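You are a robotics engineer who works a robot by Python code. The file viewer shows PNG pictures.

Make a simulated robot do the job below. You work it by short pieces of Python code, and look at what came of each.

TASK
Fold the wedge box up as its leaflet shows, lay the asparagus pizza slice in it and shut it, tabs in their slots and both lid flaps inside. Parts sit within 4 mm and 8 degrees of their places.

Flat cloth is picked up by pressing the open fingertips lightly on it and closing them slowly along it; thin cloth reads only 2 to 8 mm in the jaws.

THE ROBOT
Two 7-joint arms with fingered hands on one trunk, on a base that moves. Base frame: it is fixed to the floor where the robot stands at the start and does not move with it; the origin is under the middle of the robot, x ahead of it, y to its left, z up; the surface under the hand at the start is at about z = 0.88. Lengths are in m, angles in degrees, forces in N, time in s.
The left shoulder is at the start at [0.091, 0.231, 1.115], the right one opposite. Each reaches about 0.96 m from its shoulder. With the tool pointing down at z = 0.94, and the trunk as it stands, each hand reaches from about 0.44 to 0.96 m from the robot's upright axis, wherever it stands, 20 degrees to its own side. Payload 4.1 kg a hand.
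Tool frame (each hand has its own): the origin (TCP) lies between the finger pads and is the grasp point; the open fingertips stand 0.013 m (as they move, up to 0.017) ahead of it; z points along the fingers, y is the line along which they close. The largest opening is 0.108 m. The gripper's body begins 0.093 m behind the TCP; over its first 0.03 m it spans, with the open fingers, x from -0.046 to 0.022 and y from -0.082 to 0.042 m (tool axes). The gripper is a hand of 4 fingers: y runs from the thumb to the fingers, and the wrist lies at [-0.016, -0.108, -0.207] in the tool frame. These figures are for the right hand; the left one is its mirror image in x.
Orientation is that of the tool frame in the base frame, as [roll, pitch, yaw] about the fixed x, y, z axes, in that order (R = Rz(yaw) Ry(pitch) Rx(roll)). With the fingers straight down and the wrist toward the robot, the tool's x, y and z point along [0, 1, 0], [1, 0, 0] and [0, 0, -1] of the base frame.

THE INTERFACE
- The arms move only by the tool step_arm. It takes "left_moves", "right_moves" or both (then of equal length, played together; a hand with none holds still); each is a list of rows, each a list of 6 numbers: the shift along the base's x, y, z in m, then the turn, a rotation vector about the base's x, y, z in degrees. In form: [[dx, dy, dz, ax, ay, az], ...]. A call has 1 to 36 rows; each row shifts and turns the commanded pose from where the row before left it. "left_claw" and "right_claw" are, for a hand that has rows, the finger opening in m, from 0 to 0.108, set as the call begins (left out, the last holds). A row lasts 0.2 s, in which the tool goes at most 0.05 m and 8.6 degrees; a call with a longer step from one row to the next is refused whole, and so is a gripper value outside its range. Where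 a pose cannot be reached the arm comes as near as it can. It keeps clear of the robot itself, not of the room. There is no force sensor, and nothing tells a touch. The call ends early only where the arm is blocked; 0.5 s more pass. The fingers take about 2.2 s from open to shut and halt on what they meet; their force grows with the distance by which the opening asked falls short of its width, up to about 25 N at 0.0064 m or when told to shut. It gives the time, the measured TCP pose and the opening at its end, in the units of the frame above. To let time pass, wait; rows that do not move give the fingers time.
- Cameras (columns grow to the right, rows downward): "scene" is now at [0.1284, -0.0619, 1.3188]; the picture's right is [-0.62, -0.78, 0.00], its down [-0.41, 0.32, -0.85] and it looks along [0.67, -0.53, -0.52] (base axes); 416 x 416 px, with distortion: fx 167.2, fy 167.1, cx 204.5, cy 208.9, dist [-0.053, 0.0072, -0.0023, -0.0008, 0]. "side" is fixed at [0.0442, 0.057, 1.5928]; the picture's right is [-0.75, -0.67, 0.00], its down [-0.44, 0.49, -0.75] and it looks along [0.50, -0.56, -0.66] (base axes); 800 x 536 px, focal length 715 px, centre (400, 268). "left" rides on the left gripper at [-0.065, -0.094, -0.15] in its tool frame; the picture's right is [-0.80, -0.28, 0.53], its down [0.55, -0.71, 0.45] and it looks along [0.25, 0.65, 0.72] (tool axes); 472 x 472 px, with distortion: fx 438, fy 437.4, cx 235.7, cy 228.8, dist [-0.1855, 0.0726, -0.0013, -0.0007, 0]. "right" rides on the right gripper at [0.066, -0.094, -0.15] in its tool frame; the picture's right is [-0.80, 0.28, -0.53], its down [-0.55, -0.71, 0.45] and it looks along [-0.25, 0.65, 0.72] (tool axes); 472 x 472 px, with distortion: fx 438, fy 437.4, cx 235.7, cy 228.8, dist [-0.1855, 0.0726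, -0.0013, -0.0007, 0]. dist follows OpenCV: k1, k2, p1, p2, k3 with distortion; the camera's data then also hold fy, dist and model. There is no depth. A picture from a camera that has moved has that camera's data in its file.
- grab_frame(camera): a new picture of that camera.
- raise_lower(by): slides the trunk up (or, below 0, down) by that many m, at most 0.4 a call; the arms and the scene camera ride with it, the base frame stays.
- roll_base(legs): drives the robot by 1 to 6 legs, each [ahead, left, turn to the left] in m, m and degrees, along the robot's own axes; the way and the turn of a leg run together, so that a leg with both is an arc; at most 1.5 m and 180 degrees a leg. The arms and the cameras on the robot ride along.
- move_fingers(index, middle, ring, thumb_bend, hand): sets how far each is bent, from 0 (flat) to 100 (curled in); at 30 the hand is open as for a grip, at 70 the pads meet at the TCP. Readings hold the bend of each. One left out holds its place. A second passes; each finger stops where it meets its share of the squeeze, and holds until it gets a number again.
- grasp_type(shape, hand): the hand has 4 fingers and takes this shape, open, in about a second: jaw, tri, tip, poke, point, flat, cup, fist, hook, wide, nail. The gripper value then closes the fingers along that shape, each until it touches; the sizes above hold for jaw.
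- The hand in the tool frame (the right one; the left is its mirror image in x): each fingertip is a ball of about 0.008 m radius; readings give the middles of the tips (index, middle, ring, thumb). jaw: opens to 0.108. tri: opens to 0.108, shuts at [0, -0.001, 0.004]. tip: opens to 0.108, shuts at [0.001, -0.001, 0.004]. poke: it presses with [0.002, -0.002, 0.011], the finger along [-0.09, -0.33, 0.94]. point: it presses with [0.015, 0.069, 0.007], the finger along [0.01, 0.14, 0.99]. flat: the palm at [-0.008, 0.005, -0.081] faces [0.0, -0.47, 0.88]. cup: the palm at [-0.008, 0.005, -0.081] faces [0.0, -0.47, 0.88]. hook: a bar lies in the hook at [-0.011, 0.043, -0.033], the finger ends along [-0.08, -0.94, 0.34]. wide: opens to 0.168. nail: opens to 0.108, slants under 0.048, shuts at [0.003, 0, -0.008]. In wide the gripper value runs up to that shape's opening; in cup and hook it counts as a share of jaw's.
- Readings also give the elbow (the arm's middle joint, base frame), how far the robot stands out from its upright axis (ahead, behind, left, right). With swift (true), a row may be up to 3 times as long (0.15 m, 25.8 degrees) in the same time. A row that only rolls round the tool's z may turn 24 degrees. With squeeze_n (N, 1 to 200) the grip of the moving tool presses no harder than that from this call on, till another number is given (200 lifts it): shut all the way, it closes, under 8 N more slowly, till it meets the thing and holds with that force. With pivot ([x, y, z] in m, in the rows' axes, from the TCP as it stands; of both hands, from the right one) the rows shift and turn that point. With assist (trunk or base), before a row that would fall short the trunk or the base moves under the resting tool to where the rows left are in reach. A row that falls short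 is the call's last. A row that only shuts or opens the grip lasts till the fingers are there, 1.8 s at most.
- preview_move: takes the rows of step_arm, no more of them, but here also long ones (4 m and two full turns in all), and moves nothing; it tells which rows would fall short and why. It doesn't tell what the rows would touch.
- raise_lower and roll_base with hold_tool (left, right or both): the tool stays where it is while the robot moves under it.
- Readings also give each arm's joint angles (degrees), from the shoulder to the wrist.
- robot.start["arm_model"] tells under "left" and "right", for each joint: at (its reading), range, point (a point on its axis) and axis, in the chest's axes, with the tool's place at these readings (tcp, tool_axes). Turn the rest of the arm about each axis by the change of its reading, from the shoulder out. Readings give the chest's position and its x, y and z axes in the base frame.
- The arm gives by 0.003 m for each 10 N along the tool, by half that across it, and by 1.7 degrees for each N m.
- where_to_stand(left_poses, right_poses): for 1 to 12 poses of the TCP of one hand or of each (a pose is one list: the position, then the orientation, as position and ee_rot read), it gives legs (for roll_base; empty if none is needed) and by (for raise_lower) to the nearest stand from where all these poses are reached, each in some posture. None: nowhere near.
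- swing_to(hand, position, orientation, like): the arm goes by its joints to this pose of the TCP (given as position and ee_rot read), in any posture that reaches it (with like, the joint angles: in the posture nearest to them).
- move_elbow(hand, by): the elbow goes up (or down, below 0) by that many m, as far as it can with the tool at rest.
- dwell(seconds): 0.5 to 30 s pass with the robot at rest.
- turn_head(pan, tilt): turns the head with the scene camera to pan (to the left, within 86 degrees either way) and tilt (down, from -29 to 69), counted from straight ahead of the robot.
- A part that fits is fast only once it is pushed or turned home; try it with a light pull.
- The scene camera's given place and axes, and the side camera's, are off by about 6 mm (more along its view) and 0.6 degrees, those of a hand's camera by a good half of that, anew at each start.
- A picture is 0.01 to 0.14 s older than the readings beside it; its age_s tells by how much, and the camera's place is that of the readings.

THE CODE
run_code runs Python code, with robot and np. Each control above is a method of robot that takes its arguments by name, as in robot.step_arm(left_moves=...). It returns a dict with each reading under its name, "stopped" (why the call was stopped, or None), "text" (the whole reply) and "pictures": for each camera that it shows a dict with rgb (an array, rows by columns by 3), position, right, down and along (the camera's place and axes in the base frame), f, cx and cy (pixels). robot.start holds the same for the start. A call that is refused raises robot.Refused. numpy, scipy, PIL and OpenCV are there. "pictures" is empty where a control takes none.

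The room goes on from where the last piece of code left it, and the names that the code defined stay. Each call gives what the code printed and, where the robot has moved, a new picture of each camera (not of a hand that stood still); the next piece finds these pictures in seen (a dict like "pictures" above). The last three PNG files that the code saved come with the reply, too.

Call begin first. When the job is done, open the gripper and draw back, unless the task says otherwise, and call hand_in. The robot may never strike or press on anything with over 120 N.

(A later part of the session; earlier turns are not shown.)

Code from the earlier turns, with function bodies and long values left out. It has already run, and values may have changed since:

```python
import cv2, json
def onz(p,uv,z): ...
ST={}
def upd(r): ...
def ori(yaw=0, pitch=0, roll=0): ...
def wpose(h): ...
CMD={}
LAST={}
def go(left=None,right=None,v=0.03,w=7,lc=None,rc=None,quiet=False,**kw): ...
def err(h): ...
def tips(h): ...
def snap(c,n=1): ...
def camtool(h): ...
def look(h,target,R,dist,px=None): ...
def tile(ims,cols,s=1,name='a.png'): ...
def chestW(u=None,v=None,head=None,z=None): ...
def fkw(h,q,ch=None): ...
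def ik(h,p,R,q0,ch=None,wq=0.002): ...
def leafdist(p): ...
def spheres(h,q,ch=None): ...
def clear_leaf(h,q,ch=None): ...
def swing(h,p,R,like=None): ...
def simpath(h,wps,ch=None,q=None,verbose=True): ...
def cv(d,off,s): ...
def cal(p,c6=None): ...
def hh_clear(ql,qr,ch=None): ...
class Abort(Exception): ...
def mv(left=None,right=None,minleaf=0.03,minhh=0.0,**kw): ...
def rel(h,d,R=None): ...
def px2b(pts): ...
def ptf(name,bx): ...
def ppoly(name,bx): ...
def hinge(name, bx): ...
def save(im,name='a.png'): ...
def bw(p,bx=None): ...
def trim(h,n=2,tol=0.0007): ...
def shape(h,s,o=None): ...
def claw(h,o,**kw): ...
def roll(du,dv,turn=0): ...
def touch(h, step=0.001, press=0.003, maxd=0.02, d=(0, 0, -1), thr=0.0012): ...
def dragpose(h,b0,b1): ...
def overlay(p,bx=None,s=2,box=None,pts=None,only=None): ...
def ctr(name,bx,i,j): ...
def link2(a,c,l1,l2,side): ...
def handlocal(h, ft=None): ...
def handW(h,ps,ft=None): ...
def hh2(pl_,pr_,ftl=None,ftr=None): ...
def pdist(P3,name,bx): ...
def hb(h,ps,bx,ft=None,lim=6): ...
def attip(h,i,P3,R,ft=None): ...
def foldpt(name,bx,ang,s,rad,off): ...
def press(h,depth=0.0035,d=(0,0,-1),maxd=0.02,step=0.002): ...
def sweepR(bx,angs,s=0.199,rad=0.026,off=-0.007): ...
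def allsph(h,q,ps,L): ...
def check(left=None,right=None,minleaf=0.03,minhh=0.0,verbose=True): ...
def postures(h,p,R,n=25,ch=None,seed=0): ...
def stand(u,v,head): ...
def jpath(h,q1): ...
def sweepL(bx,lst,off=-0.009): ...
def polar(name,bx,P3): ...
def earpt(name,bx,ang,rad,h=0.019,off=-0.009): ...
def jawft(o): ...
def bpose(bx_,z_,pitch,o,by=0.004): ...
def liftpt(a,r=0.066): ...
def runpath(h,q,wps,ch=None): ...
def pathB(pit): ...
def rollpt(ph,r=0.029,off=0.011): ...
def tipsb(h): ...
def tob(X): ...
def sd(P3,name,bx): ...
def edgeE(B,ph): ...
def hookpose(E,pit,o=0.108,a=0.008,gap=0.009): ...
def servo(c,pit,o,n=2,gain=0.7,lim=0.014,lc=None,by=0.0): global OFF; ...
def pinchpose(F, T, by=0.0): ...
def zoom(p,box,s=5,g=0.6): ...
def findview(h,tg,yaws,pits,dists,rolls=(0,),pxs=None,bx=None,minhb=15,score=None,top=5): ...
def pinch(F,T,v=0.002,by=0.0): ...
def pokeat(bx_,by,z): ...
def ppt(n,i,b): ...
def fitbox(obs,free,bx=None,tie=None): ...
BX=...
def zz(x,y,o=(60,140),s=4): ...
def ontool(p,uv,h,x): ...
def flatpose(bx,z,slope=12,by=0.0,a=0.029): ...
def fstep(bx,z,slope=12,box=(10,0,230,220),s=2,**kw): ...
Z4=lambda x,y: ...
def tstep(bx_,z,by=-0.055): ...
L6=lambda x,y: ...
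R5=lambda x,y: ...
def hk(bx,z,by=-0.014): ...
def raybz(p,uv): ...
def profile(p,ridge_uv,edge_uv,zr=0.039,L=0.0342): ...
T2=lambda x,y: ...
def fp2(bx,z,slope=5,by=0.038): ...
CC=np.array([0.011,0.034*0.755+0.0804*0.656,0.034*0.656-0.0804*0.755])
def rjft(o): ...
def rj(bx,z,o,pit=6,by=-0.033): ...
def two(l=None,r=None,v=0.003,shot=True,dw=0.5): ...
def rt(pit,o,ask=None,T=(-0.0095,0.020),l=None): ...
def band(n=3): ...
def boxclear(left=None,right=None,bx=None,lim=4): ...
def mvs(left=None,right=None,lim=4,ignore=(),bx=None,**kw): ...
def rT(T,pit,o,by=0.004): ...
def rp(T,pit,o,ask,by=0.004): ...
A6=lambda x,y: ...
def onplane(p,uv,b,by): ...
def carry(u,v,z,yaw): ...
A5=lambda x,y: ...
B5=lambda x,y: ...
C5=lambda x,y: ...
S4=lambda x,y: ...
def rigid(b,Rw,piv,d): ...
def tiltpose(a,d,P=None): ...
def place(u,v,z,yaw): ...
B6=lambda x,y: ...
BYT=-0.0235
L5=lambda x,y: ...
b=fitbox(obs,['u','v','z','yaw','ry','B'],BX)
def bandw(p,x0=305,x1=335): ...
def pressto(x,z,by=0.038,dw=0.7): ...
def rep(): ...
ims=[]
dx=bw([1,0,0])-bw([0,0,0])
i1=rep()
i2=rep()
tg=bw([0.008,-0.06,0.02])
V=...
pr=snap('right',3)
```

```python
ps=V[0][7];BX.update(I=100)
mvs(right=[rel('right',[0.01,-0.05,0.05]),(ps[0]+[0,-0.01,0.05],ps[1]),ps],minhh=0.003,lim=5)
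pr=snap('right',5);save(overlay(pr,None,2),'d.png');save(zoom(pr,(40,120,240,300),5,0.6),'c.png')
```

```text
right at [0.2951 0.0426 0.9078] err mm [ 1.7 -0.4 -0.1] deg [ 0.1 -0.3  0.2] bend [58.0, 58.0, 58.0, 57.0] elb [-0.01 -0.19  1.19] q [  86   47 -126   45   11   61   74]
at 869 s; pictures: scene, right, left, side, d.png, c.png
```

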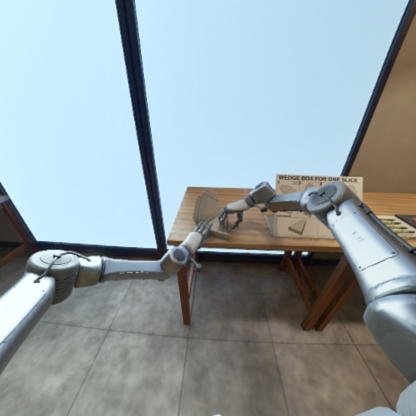

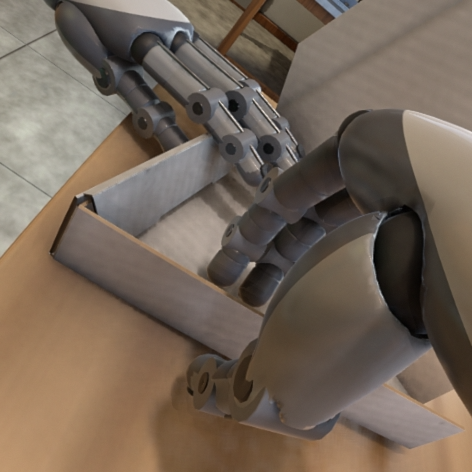

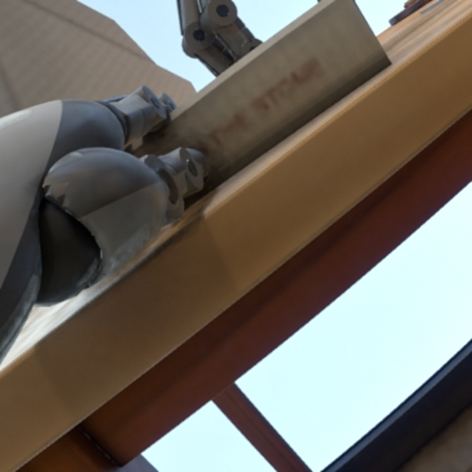

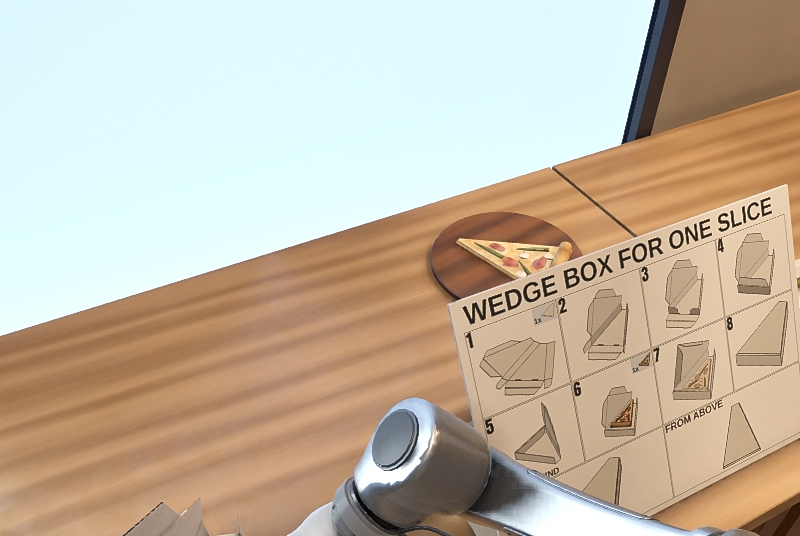

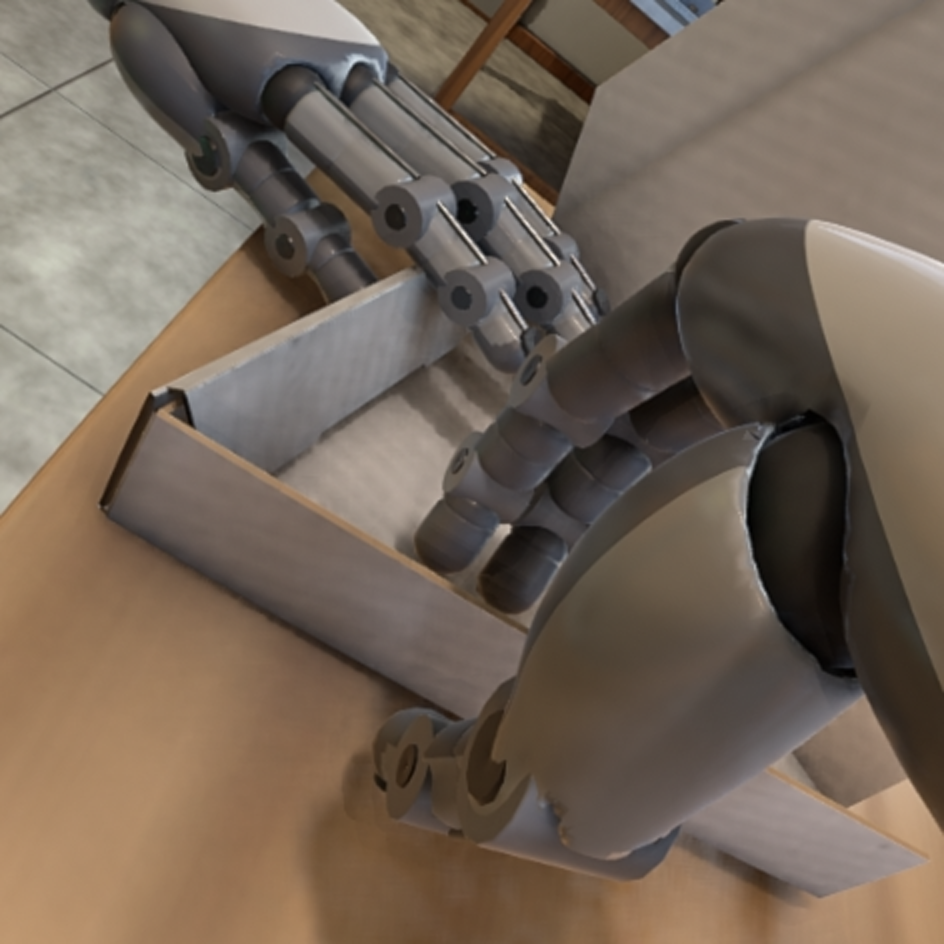

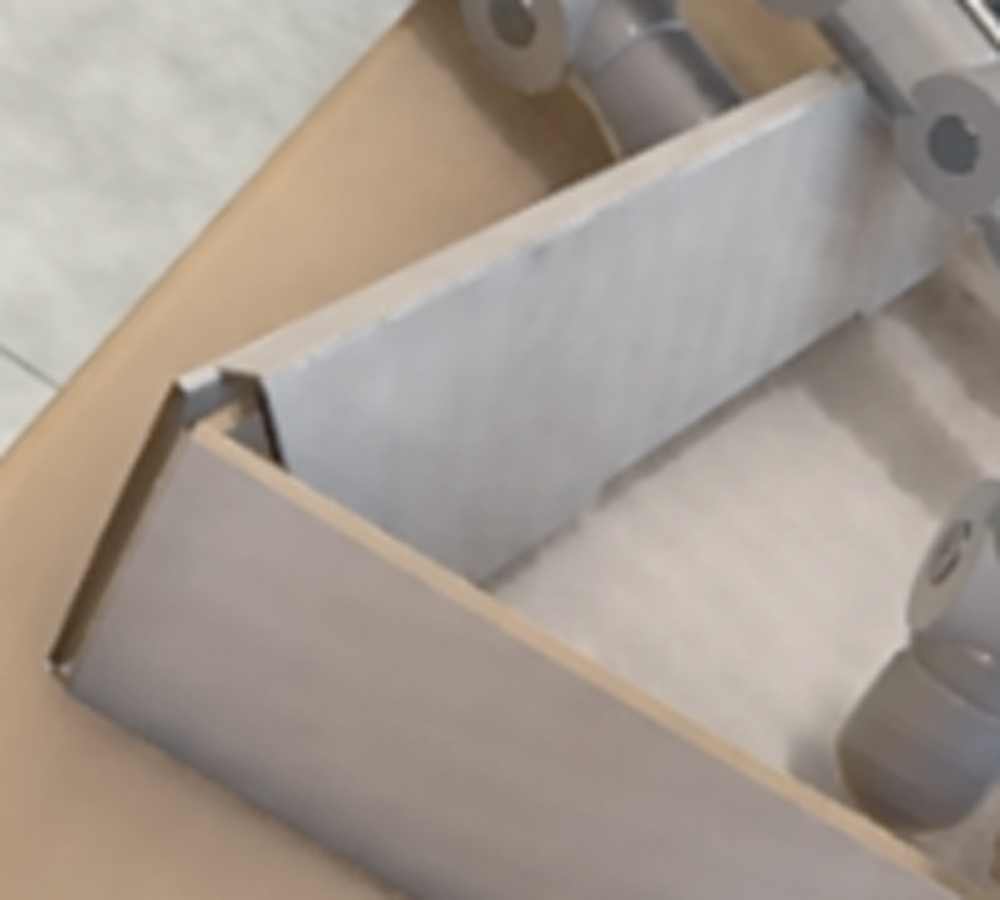

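```python
def prof(x,z):
    go(left=fp2(x,z,5,0.038),v=0.002,w=2,quiet=True);upd(robot.dwell(seconds=0.9));rep();q=snap('right',3);LAST['pr']=q
    im=zoom(q,(40,140,220,270),2.5,0.6)
    cv2.line(im,(300,0),(300,325),(255,0,0),1);cv2.line(im,(0,190),(450,190),(255,0,0),1);return im
ims=[prof(*a) for a in ((0.003,0.036),(0.003,0.032),(0.003,0.028),(0.003,0.024),(0.003,0.021),(0.003,0.030))]
tile(ims,3,1,'c.png')
```

```text
L [0.002  0.0382 0.0366] lag 0.4 o 0.0339 band (10.19, 2.72)
code166:10: RuntimeWarning: invalid value encountered in scalar divide
  seg=d[i+4:i+16];j=int(np.argmin(seg));lo=max(j-1,0);w=np.clip(-seg[lo:j+2],0,None);bot=i+4+(w*np.arange(lo,lo+len(w))).sum()/w.sum();out.append(bot-top)
L [0.001  0.0376 0.037 ] lag 4.4 o 0.0339 band (nan, nan)
L [0.001  0.0377 0.037 ] lag 8.2 o 0.0339 band (9.88, 2.47)
L [0.0005 0.038  0.0368] lag 11.8 o 0.0339 band (9.0, 2.45)
L [0.0001 0.0377 0.0355] lag 13.2 o 0.0339 band (7.39, 2.58)
L [-0.0008  0.0379  0.0364] lag 5.8 o 0.0339 band (4.93, 2.97)
at 881 s; pictures: scene, side, c.png
```

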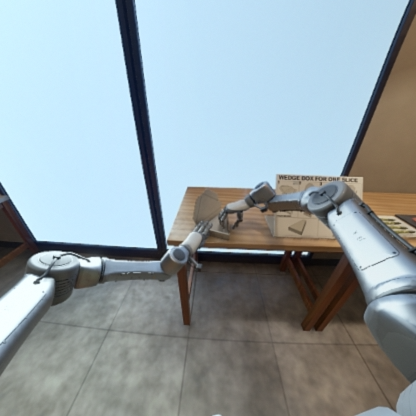

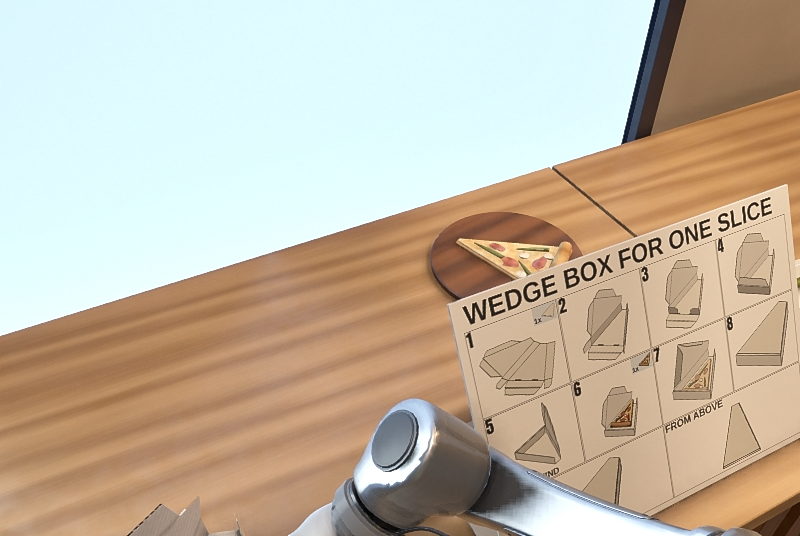

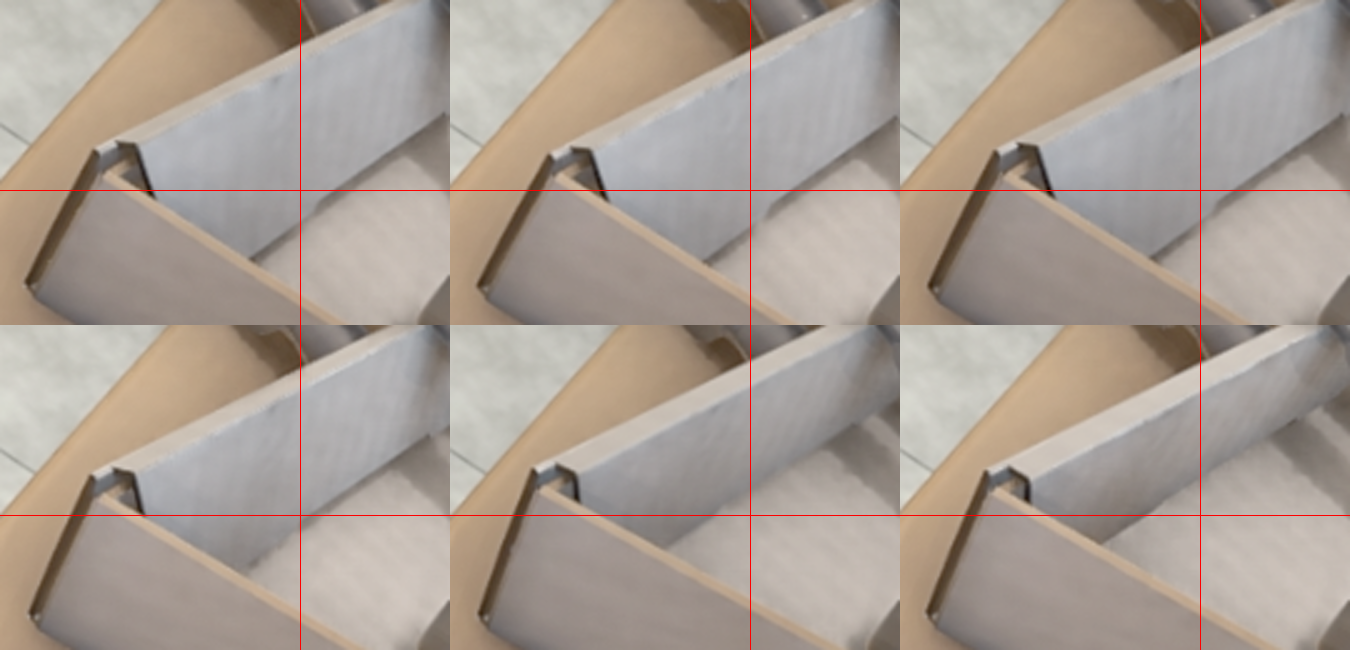

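```python
i1=rep();pr=snap('right',5);save(zoom(pr,(40,120,240,280),6,0.6),'c.png');save(i1,'d.png')
print(tipsb('left').round(4))
```

```text
L [-0.0008  0.0379  0.0364] lag 5.8 o 0.0339 band (5.0, 2.84)
[[ 0.027   0.0137  0.0413]
 [ 0.0381  0.0388  0.0451]
 [ 0.0289  0.0622  0.0434]
 [-0.0153  0.013   0.0159]]
at 881 s; pictures: c.png, d.png
```

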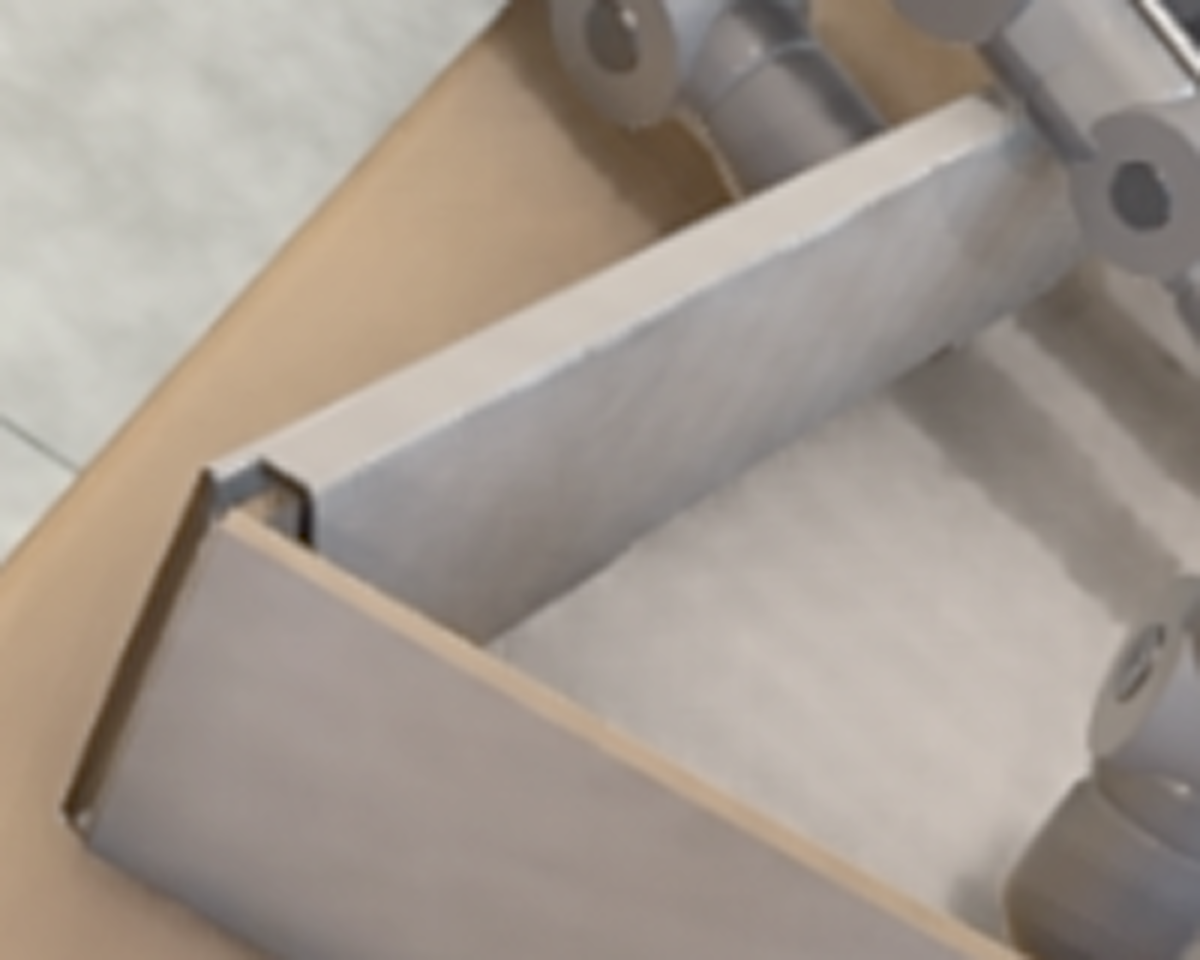

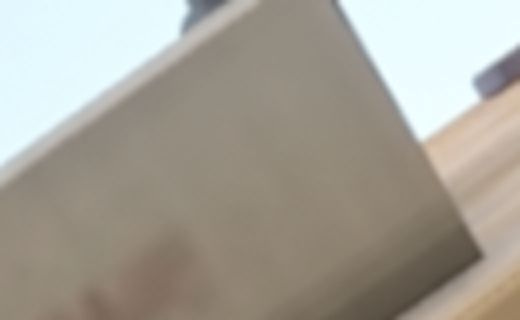

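```python
Z6=lambda x,y:zz(x,y,(40,120),6)
print('tab',tob(np.array(onz(cal(pr),Z6(632,545),BX['z'])).reshape(3)).round(4),tob(np.array(onz(cal(pr),Z6(950,348),BX['z'])).reshape(3)).round(4),'corner',tob(np.array(onz(cal(pr),Z6(66,810),BX['z'])).reshape(3)).round(4),'Btop',tob(np.array(onz(cal(pr),Z6(205,470),BX['z']+0.0355)).reshape(3)).round(4))
BX.update(B=87,s=79,I=92)
A1=rT((-0.014,0.075),8,0.032,BYT)
mid=(np.array([0.29,0.02,0.99]),ori(40,8))
print(check(right=[rel('right',[0,-0.01,0.06]),mid,A1],minhh=0.003),boxclear(right=[rel('right',[0,-0.01,0.06]),mid,A1],lim=10))
```

```text
tab [ 0.0034 -0.0244  0.    ] [0.001  0.0309 0.    ] corner [ 0.0004 -0.0859  0.    ] Btop [-0.0032 -0.0855  0.0355]
check ok leaf 0.054 hh 0.032 ik 0.0 {'right': [121, 33, -143, 101, 69, -48, 135]} 
True {}
at 881 s; pictures: scene, side
```

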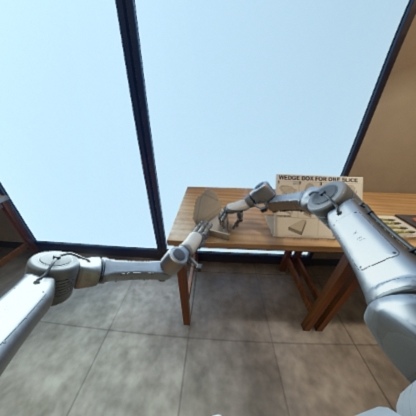

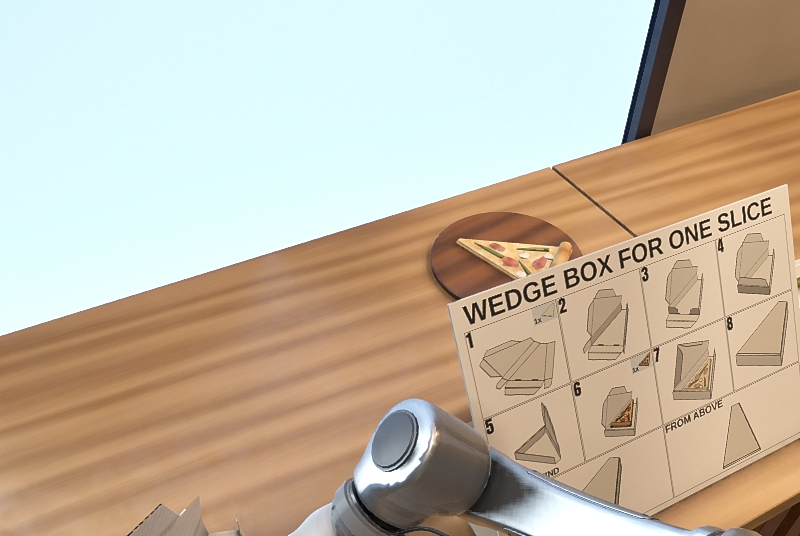

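```python
obs=[(pr,'B',1,Z6(70,812)),(pr,'B',2,Z6(208,472)),(pr,'R','o1',(464,430)),(pr,'R','o0',(410,448.5)),(pr,'R','o2',Z6(218,522)),(LAST['pl'],'B','o1',(390.5,64))]
b=fitbox(obs,['u','v','yaw','B','R'],BX)
R_,t_=ptf('base',b);f=lambda uv,z:((np.array(onz(cal(pr),uv,b['z']+z)).reshape(3)-t_)@R_).round(4)
print('tab',f(Z6(632,545),0),f(Z6(495,637),0),f(Z6(950,348),0),'ridge',f(Z6(312,490),0.037),f(Z6(950,165),0.037),'stripback',f(Z6(262,462),0.037),f(Z6(975,95),0.037))
tile([overlay(pr,b,4,(40,120,240,280),only=['base','sl1','sl2','B'])],1,1,'c.png')
```

```text
{'u': 0.2459, 'v': 0.1282, 'yaw': -17.0467, 'B': 83.7979, 'R': 92.5278} res [  1.    1.   -0.    0.1 -18.1   1.8 -14.7   1.8   9.1   6.4  -0.1   0.4]
tab [ 0.0066 -0.0251  0.    ] [ 0.0065 -0.0445  0.    ] [0.0082 0.0302 0.    ] ridge [ 0.0008 -0.0816  0.037 ] [ 0.0032 -0.0025  0.037 ] stripback [-0.0024 -0.083   0.037 ] [-0.0014  0.0087  0.037 ]
at 881 s; pictures: c.png
```

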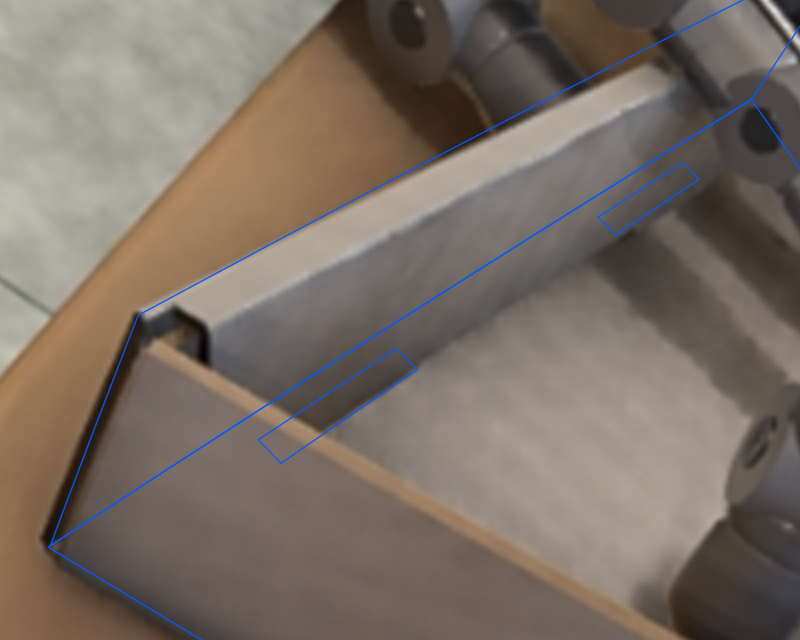

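```python
def prof(x,z):
    go(left=fp2(x,z,5,0.038),v=0.002,w=2,quiet=True);upd(robot.dwell(seconds=0.9));i=rep();q=snap('right',3);LAST['pr']=q
    im=zoom(q,(40,140,220,270),2.5,0.6)
    cv2.line(im,(300,0),(300,325),(255,0,0),1);cv2.line(im,(0,190),(450,190),(255,0,0),1);return np.vstack([im,i[:130,:450]])
ims=[prof(*a) for a in ((0.004,0.026),(0.005,0.023),(0.007,0.023))]
tile(ims,3,1,'c.png')
```

```text
L [0.0009 0.0373 0.0356] lag 8.8 o 0.0339 band (5.16, 3.67)
L [0.0001 0.0385 0.0344] lag 10.4 o 0.0339 band (4.63, 2.48)
L [0.0001 0.0383 0.035 ] lag 10.7 o 0.0339 band (4.63, 2.72)
at 887 s; pictures: scene, side, c.png
```

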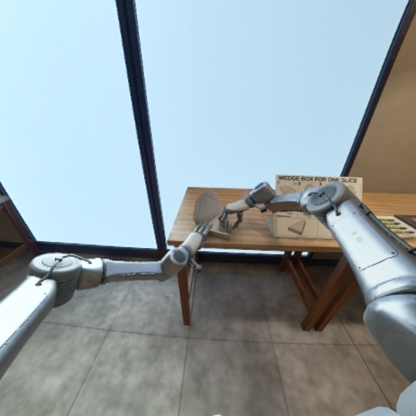

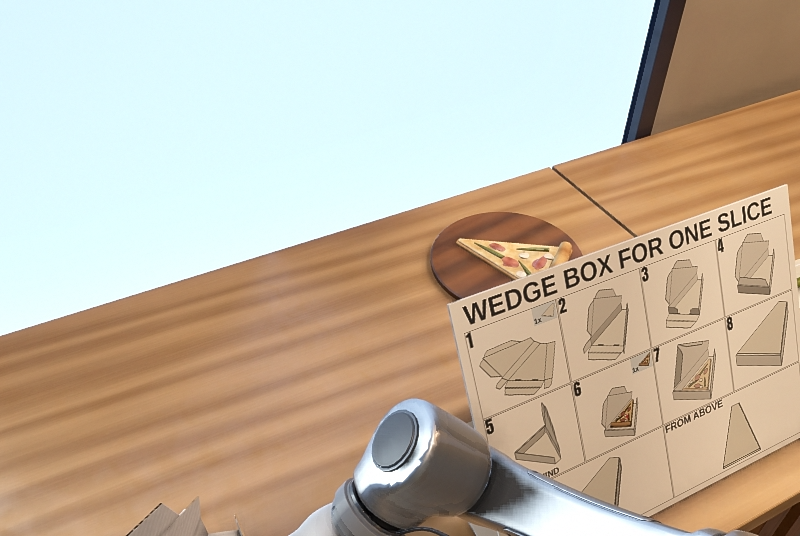

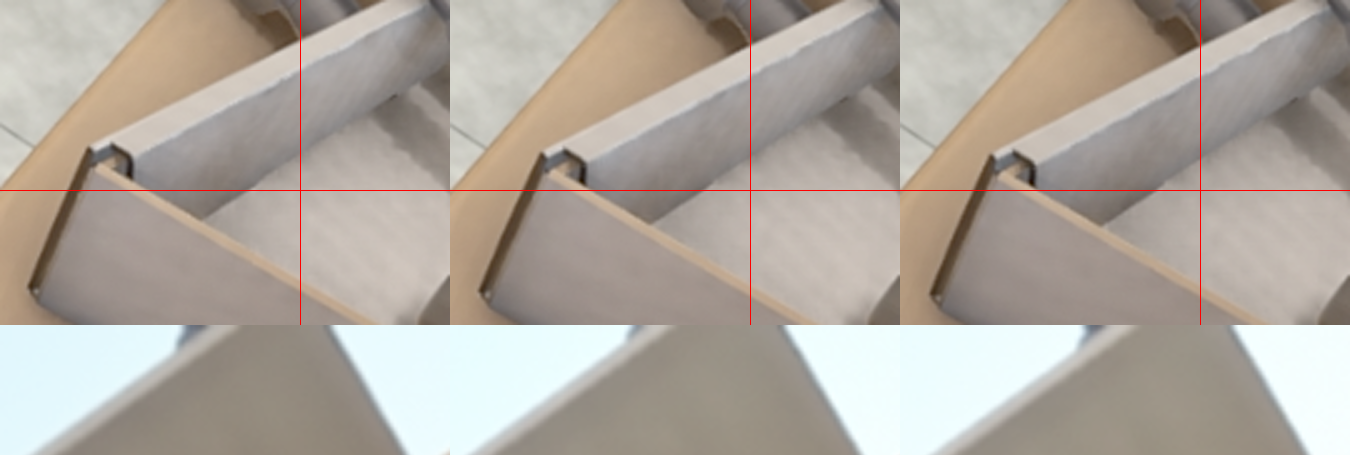

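```python
ims=[prof(*a) for a in ((0.006,0.029),(0.004,0.035),(0.002,0.044))]
tile(ims,3,1,'c.png')
upd(robot.dwell(seconds=2));pr=snap('right',5);save(zoom(pr,(40,120,240,280),6,0.6),'d.png')
```

```text
L [0.003  0.0368 0.0347] lag 5.1 o 0.0339 band (4.56, 3.92)
L [0.0021 0.0385 0.0376] lag 2.4 o 0.0339 band (5.52, 4.05)
L [0.0019 0.0384 0.0416] lag -2.3 o 0.0339 band (6.68, 1.53)
at 895 s; pictures: scene, left, side, c.png, d.png
```

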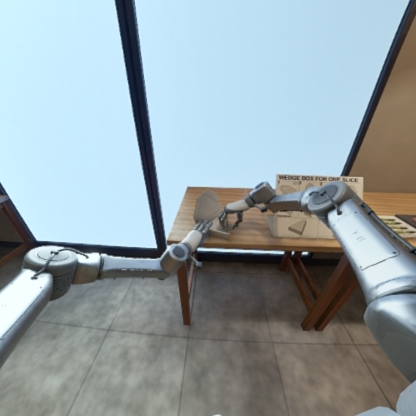

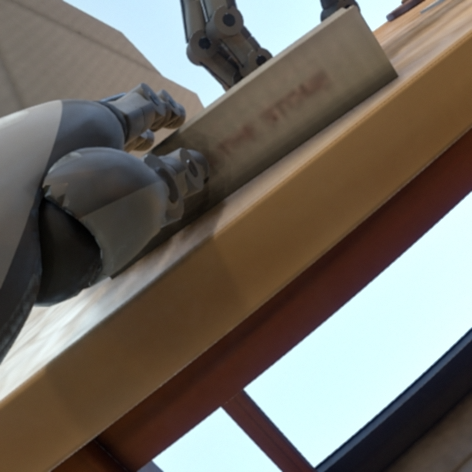

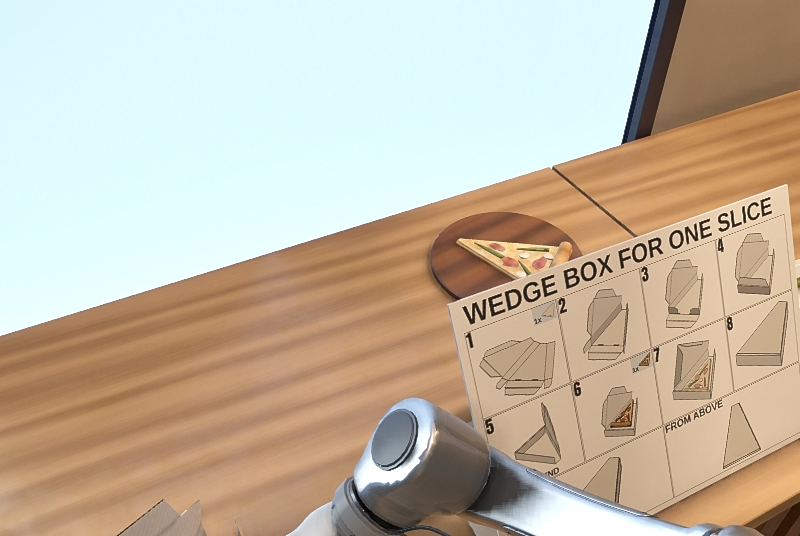

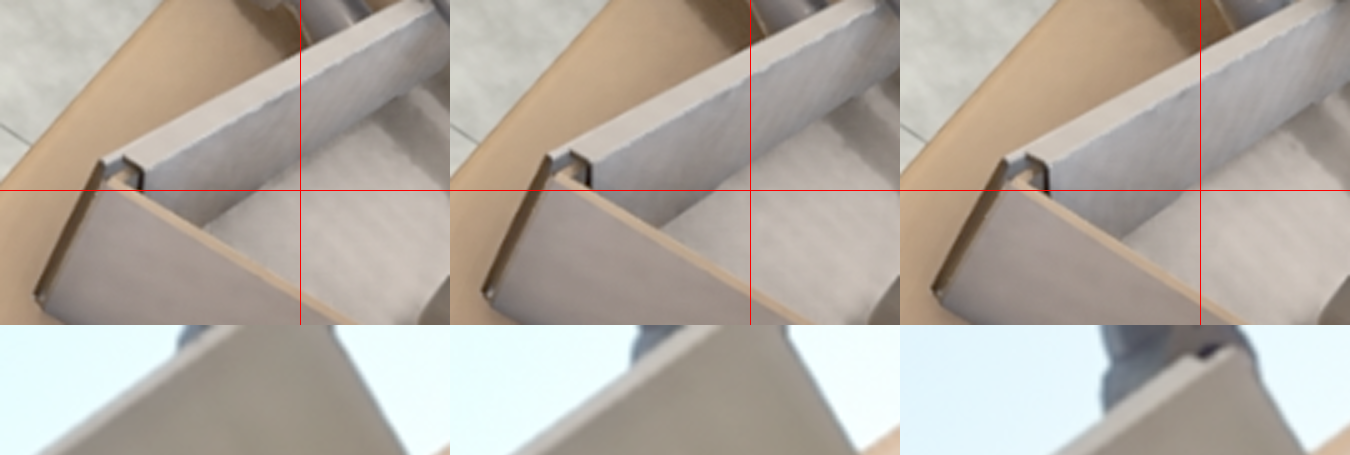

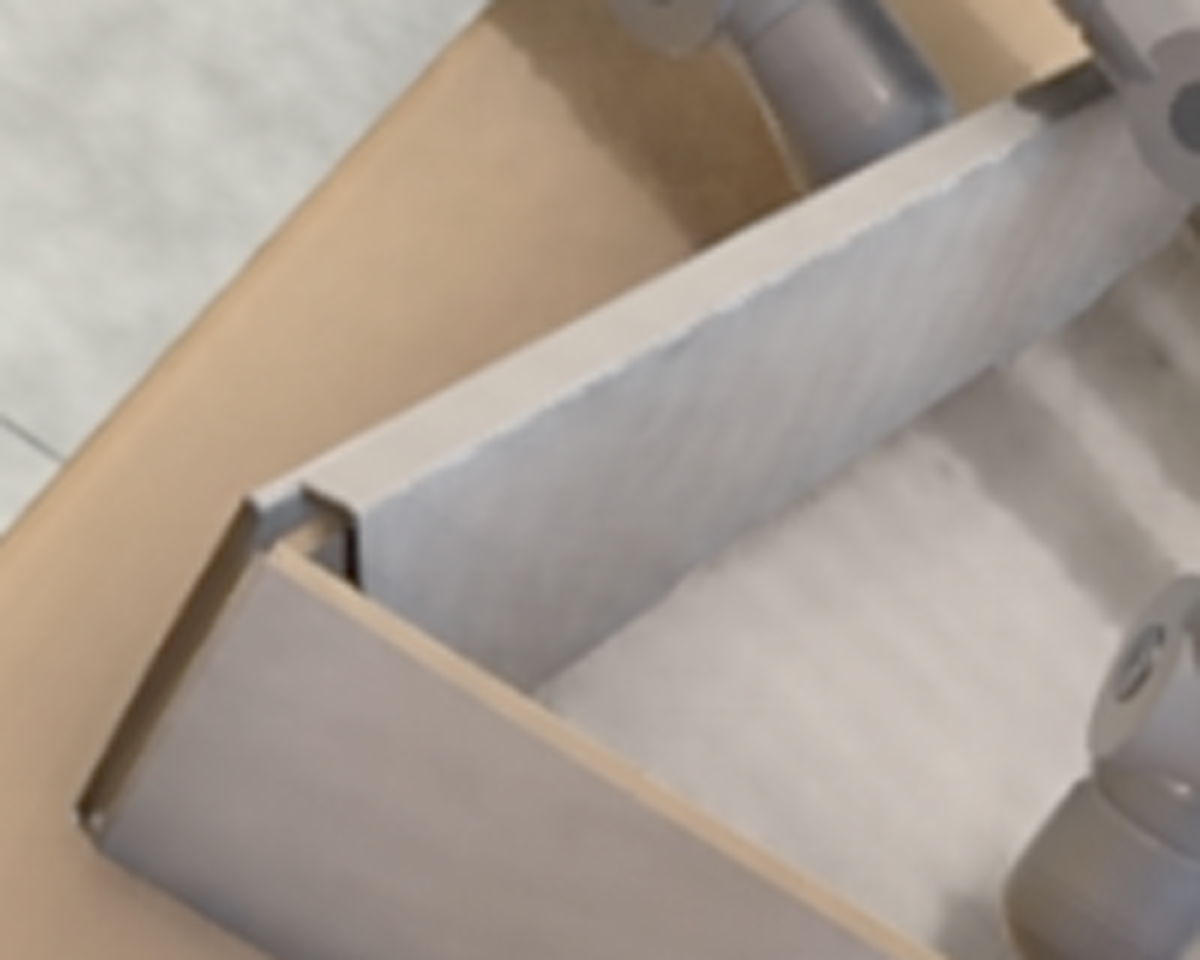

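```python
BX.update(B=90,s=74,I=99)
mvs(right=[rel('right',[0,-0.01,0.06]),mid,A1],minhh=0.003,lim=5)
pr=snap('right',3);pl=snap('left',3)
tile([overlay(pr,BX,1.4,only=['base','B','R','L']),overlay(pl,BX,1.4,only=['B','L','lid'])],2,1,'c.png')
```

```text
right at [0.2496 0.1033 0.9605] err mm [-1.6  1.1 -0.7] deg [0.1 0.3 0.2] bend [58.0, 58.0, 58.0, 57.0] elb [-0.02 -0.12  1.34] q [ 110   42 -125  102   62  -64  128]
at 900 s; pictures: scene, right, side, c.png
```

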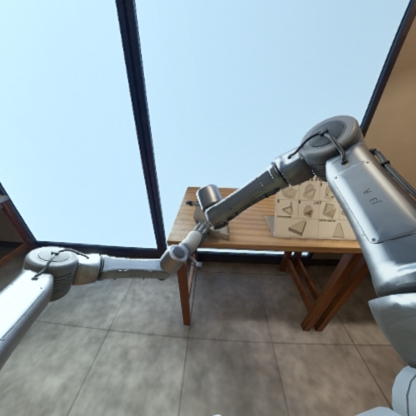

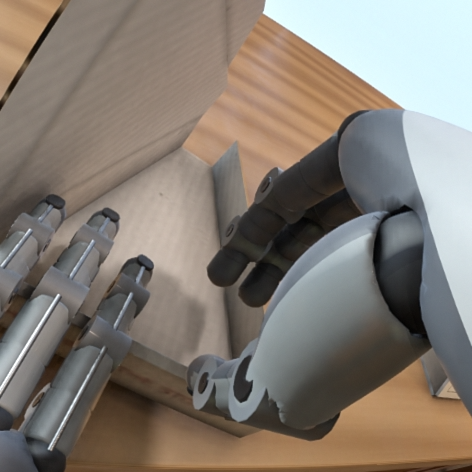

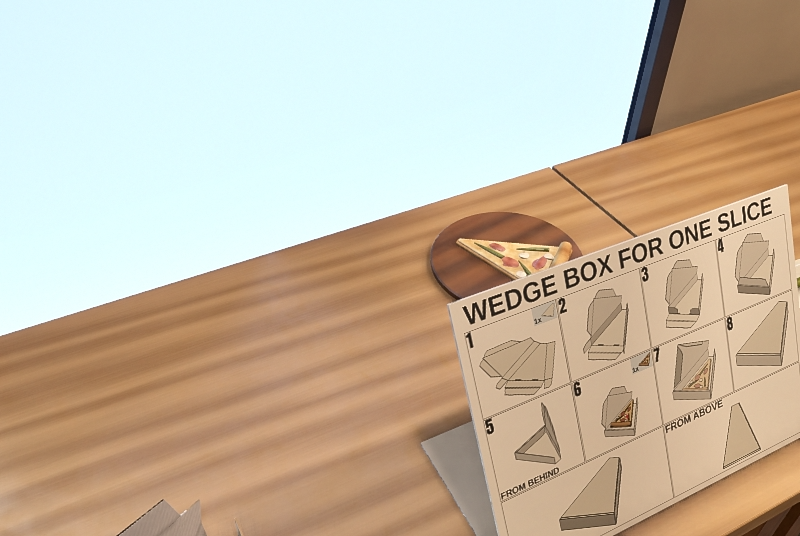

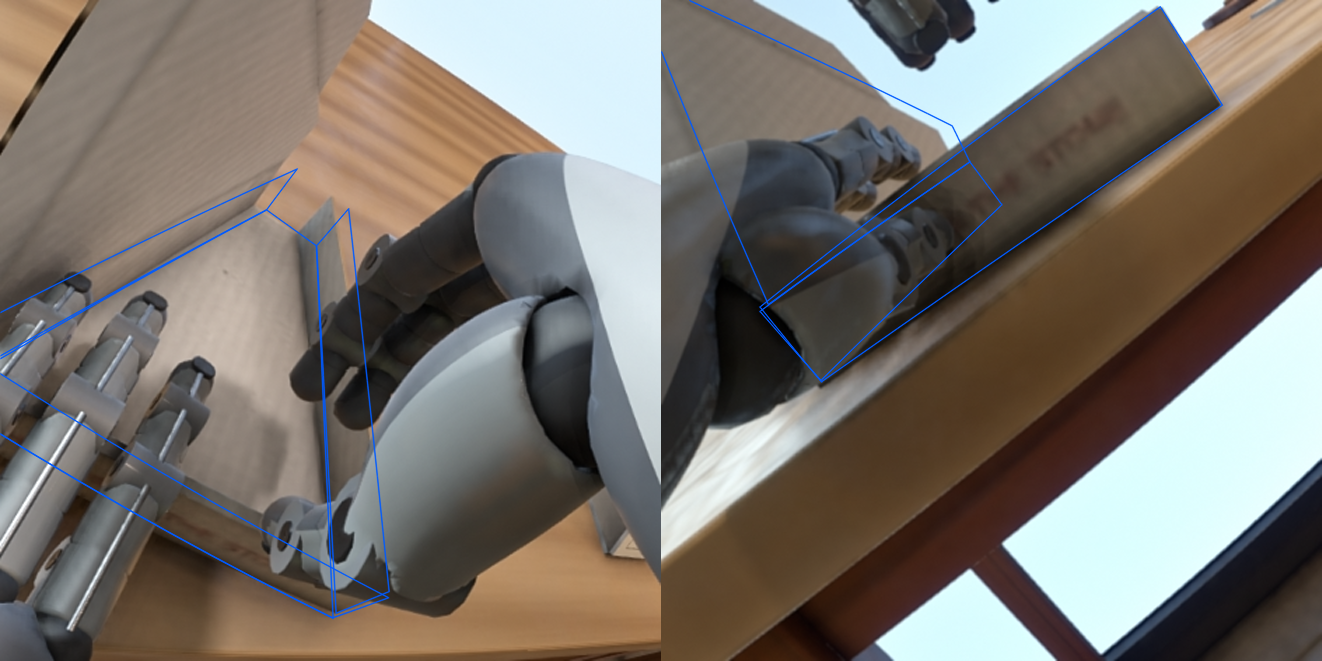

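```python
obs=[(pr,'base',3,(182,148)),(pr,'base',2,(212,166)),(pr,'B','o1',(240,437)),(pr,'R',1,(237,141)),(pl,'B','o1',(399,75)),(pl,'B','o2',(355,6)),(pl,'B','o0',(114,274))]
b=fitbox(obs,['u','v','yaw','B'],BX);BX.update(b)
pressto(0.003,0.044);pressto(0.003,0.0345)
claw('right',0.022)
go(right=rT((-0.0135,0.05),8,0.022,BYT),v=0.008,quiet=True);trim('right')
go(right=rT((-0.0135,0.0105),8,0.022,BYT),v=0.005,quiet=True);trim('right');print(tipsb('right').round(4))
go(right=rT((-0.0110,0.0105),8,0.014,BYT),rc=0.014,v=0.002,quiet=True);upd(robot.dwell(seconds=0.7));i1=rep();print(tipsb('right')[:,[0,2]].round(4).tolist())
go(right=rT((-0.0105,0.0105),8,0.007,BYT),rc=0.003,v=0.002,quiet=True,squeeze_n=9);upd(robot.dwell(seconds=1.5));i2=rep();print(tipsb('right')[:,[0,2]].round(4).tolist())
tile([i1,i2],2,1,'c.png')
```

```text
{'u': 0.2504, 'v': 0.1251, 'yaw': -18.0469, 'B': 95.3879} res [-2.4 -5.   4.3  1.6 -0.2 -0.6  1.7 -0.4  1.2 -1.9  0.1 -0.1 -2.5  1.7]
L [0.0029 0.0385 0.044 ] lag 0.2 o 0.0339 band (6.8, 0.19)
L [0.0025 0.0395 0.0357] lag 1.1 o 0.0339 band (6.21, 0.45)
[[ 0.0239 -0.0158  0.0149]
 [ 0.0248 -0.0336  0.016 ]
 [ 0.0228 -0.0512  0.02  ]
 [-0.0148 -0.0239  0.0124]]
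L [0.002  0.0388 0.0364] lag 1.8 o 0.0121 band (4.63, 0.19)
[[0.0162, 0.0143], [0.0181, 0.0151], [0.016, 0.0176], [-0.0087, 0.0124]]
L [0.0008 0.0382 0.0349] lag 0.3 o 0.0088 band (4.68, 0.19)
[[0.0104, 0.0146], [0.012, 0.0143], [0.0135, 0.0174], [-0.0078, 0.0125]]
at 916 s; pictures: scene, right, left, side, c.png
```

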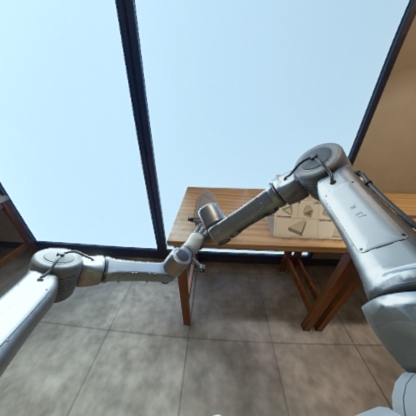

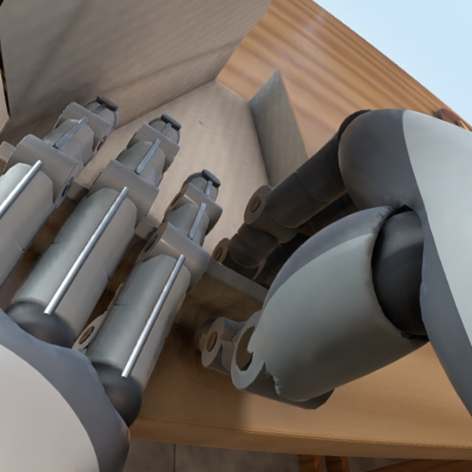

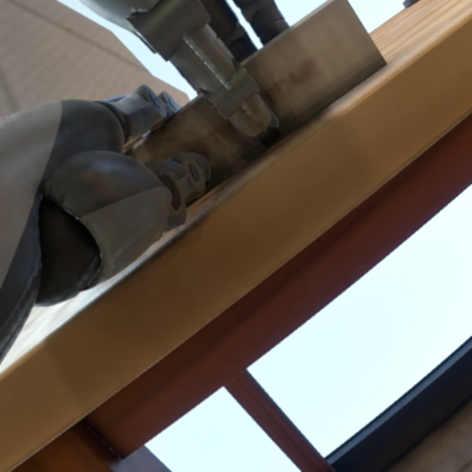

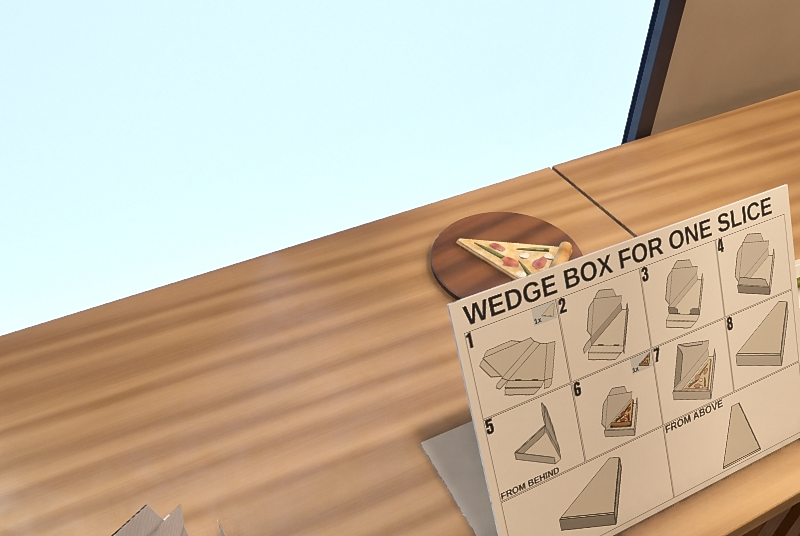

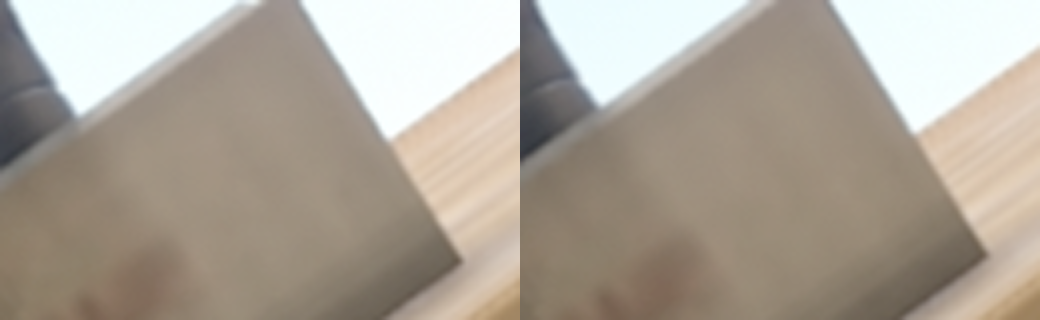

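```python
def rep():
    p,R=wpose('left');q=snap('left',4);LAST['pl']=q
    print('L',tob(p+R.apply(CC)).round(4),'lag %.1f'%((p-CMD['left'][0])[2]*1000),'o',ST['right_opening']);return zoom(q,(280,0,360,45),8,0.6)
ims=[rep()]
go(right=(None,None),rc=0.0,quiet=True,squeeze_n=16);upd(robot.dwell(seconds=1.2));ims.append(rep())
ims.append(pressto(0.004,0.028));ims.append(pressto(0.005,0.022,dw=1.5))
tile(ims,2,1,'c.png')
```

```text
L [0.0008 0.0382 0.0349] lag 0.3 o 0.0088
L [0.0009 0.0376 0.0374] lag 2.7 o 0.0076
L [0.0018 0.0374 0.0339] lag 5.1 o 0.0077
L [0.0013 0.037  0.0353] lag 12.1 o 0.0068
at 923 s; pictures: scene, side, c.png
```

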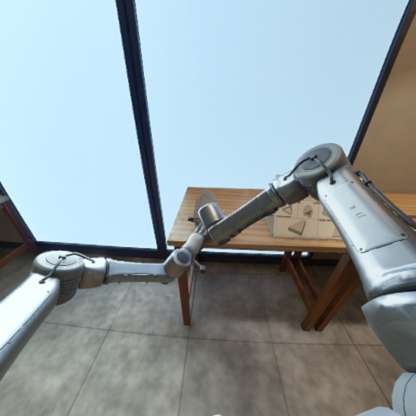

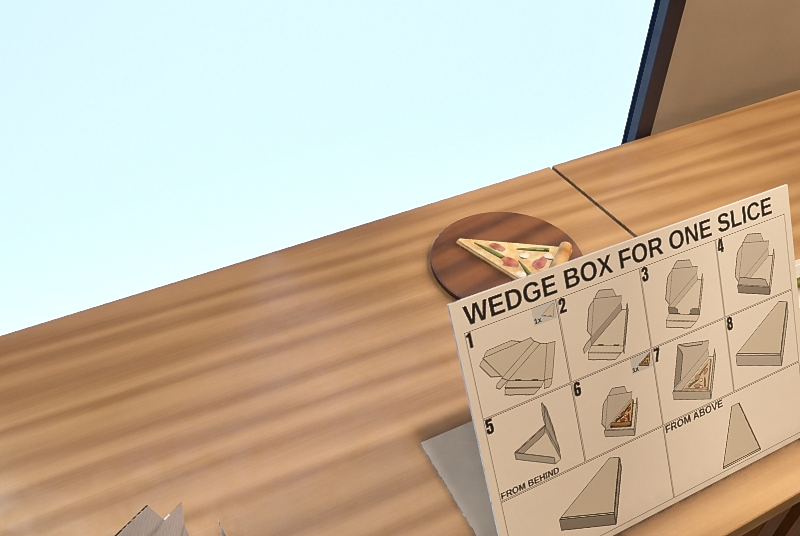

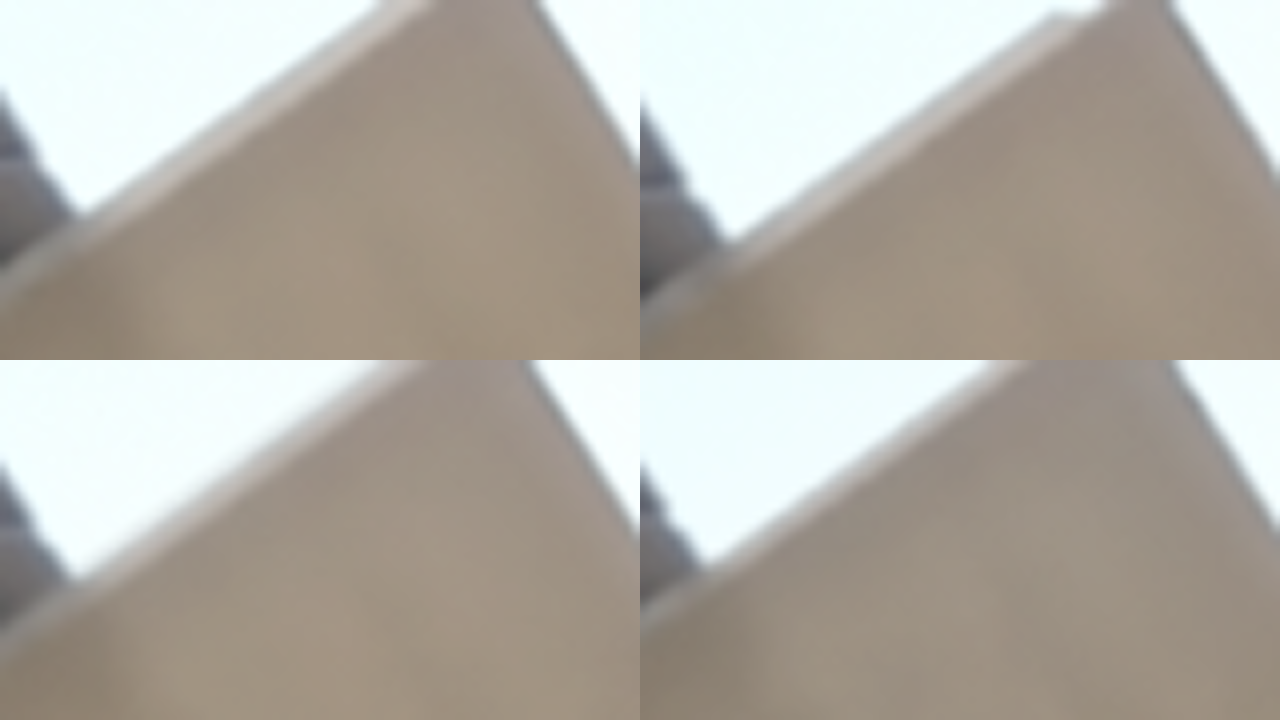

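```python
go(right=(None,None),rc=0.0,quiet=True,squeeze_n=4);upd(robot.dwell(seconds=2.0));ims=[rep()]
ims.append(pressto(0.005,0.020,dw=2.0))
ims.append(pressto(0.003,0.020,dw=2.0))
upd(robot.dwell(seconds=2.0));ims.append(rep())
tile(ims,2,1,'c.png')
```

```text
L [0.0011 0.0377 0.0345] lag 11.3 o 0.0056
L [0.0012 0.038  0.0337] lag 12.3 o 0.0062
L [0.0015 0.0378 0.0332] lag 12.0 o 0.0062
L [0.0015 0.0379 0.0333] lag 12.1 o 0.0061
at 933 s; pictures: scene, left, side, c.png
```

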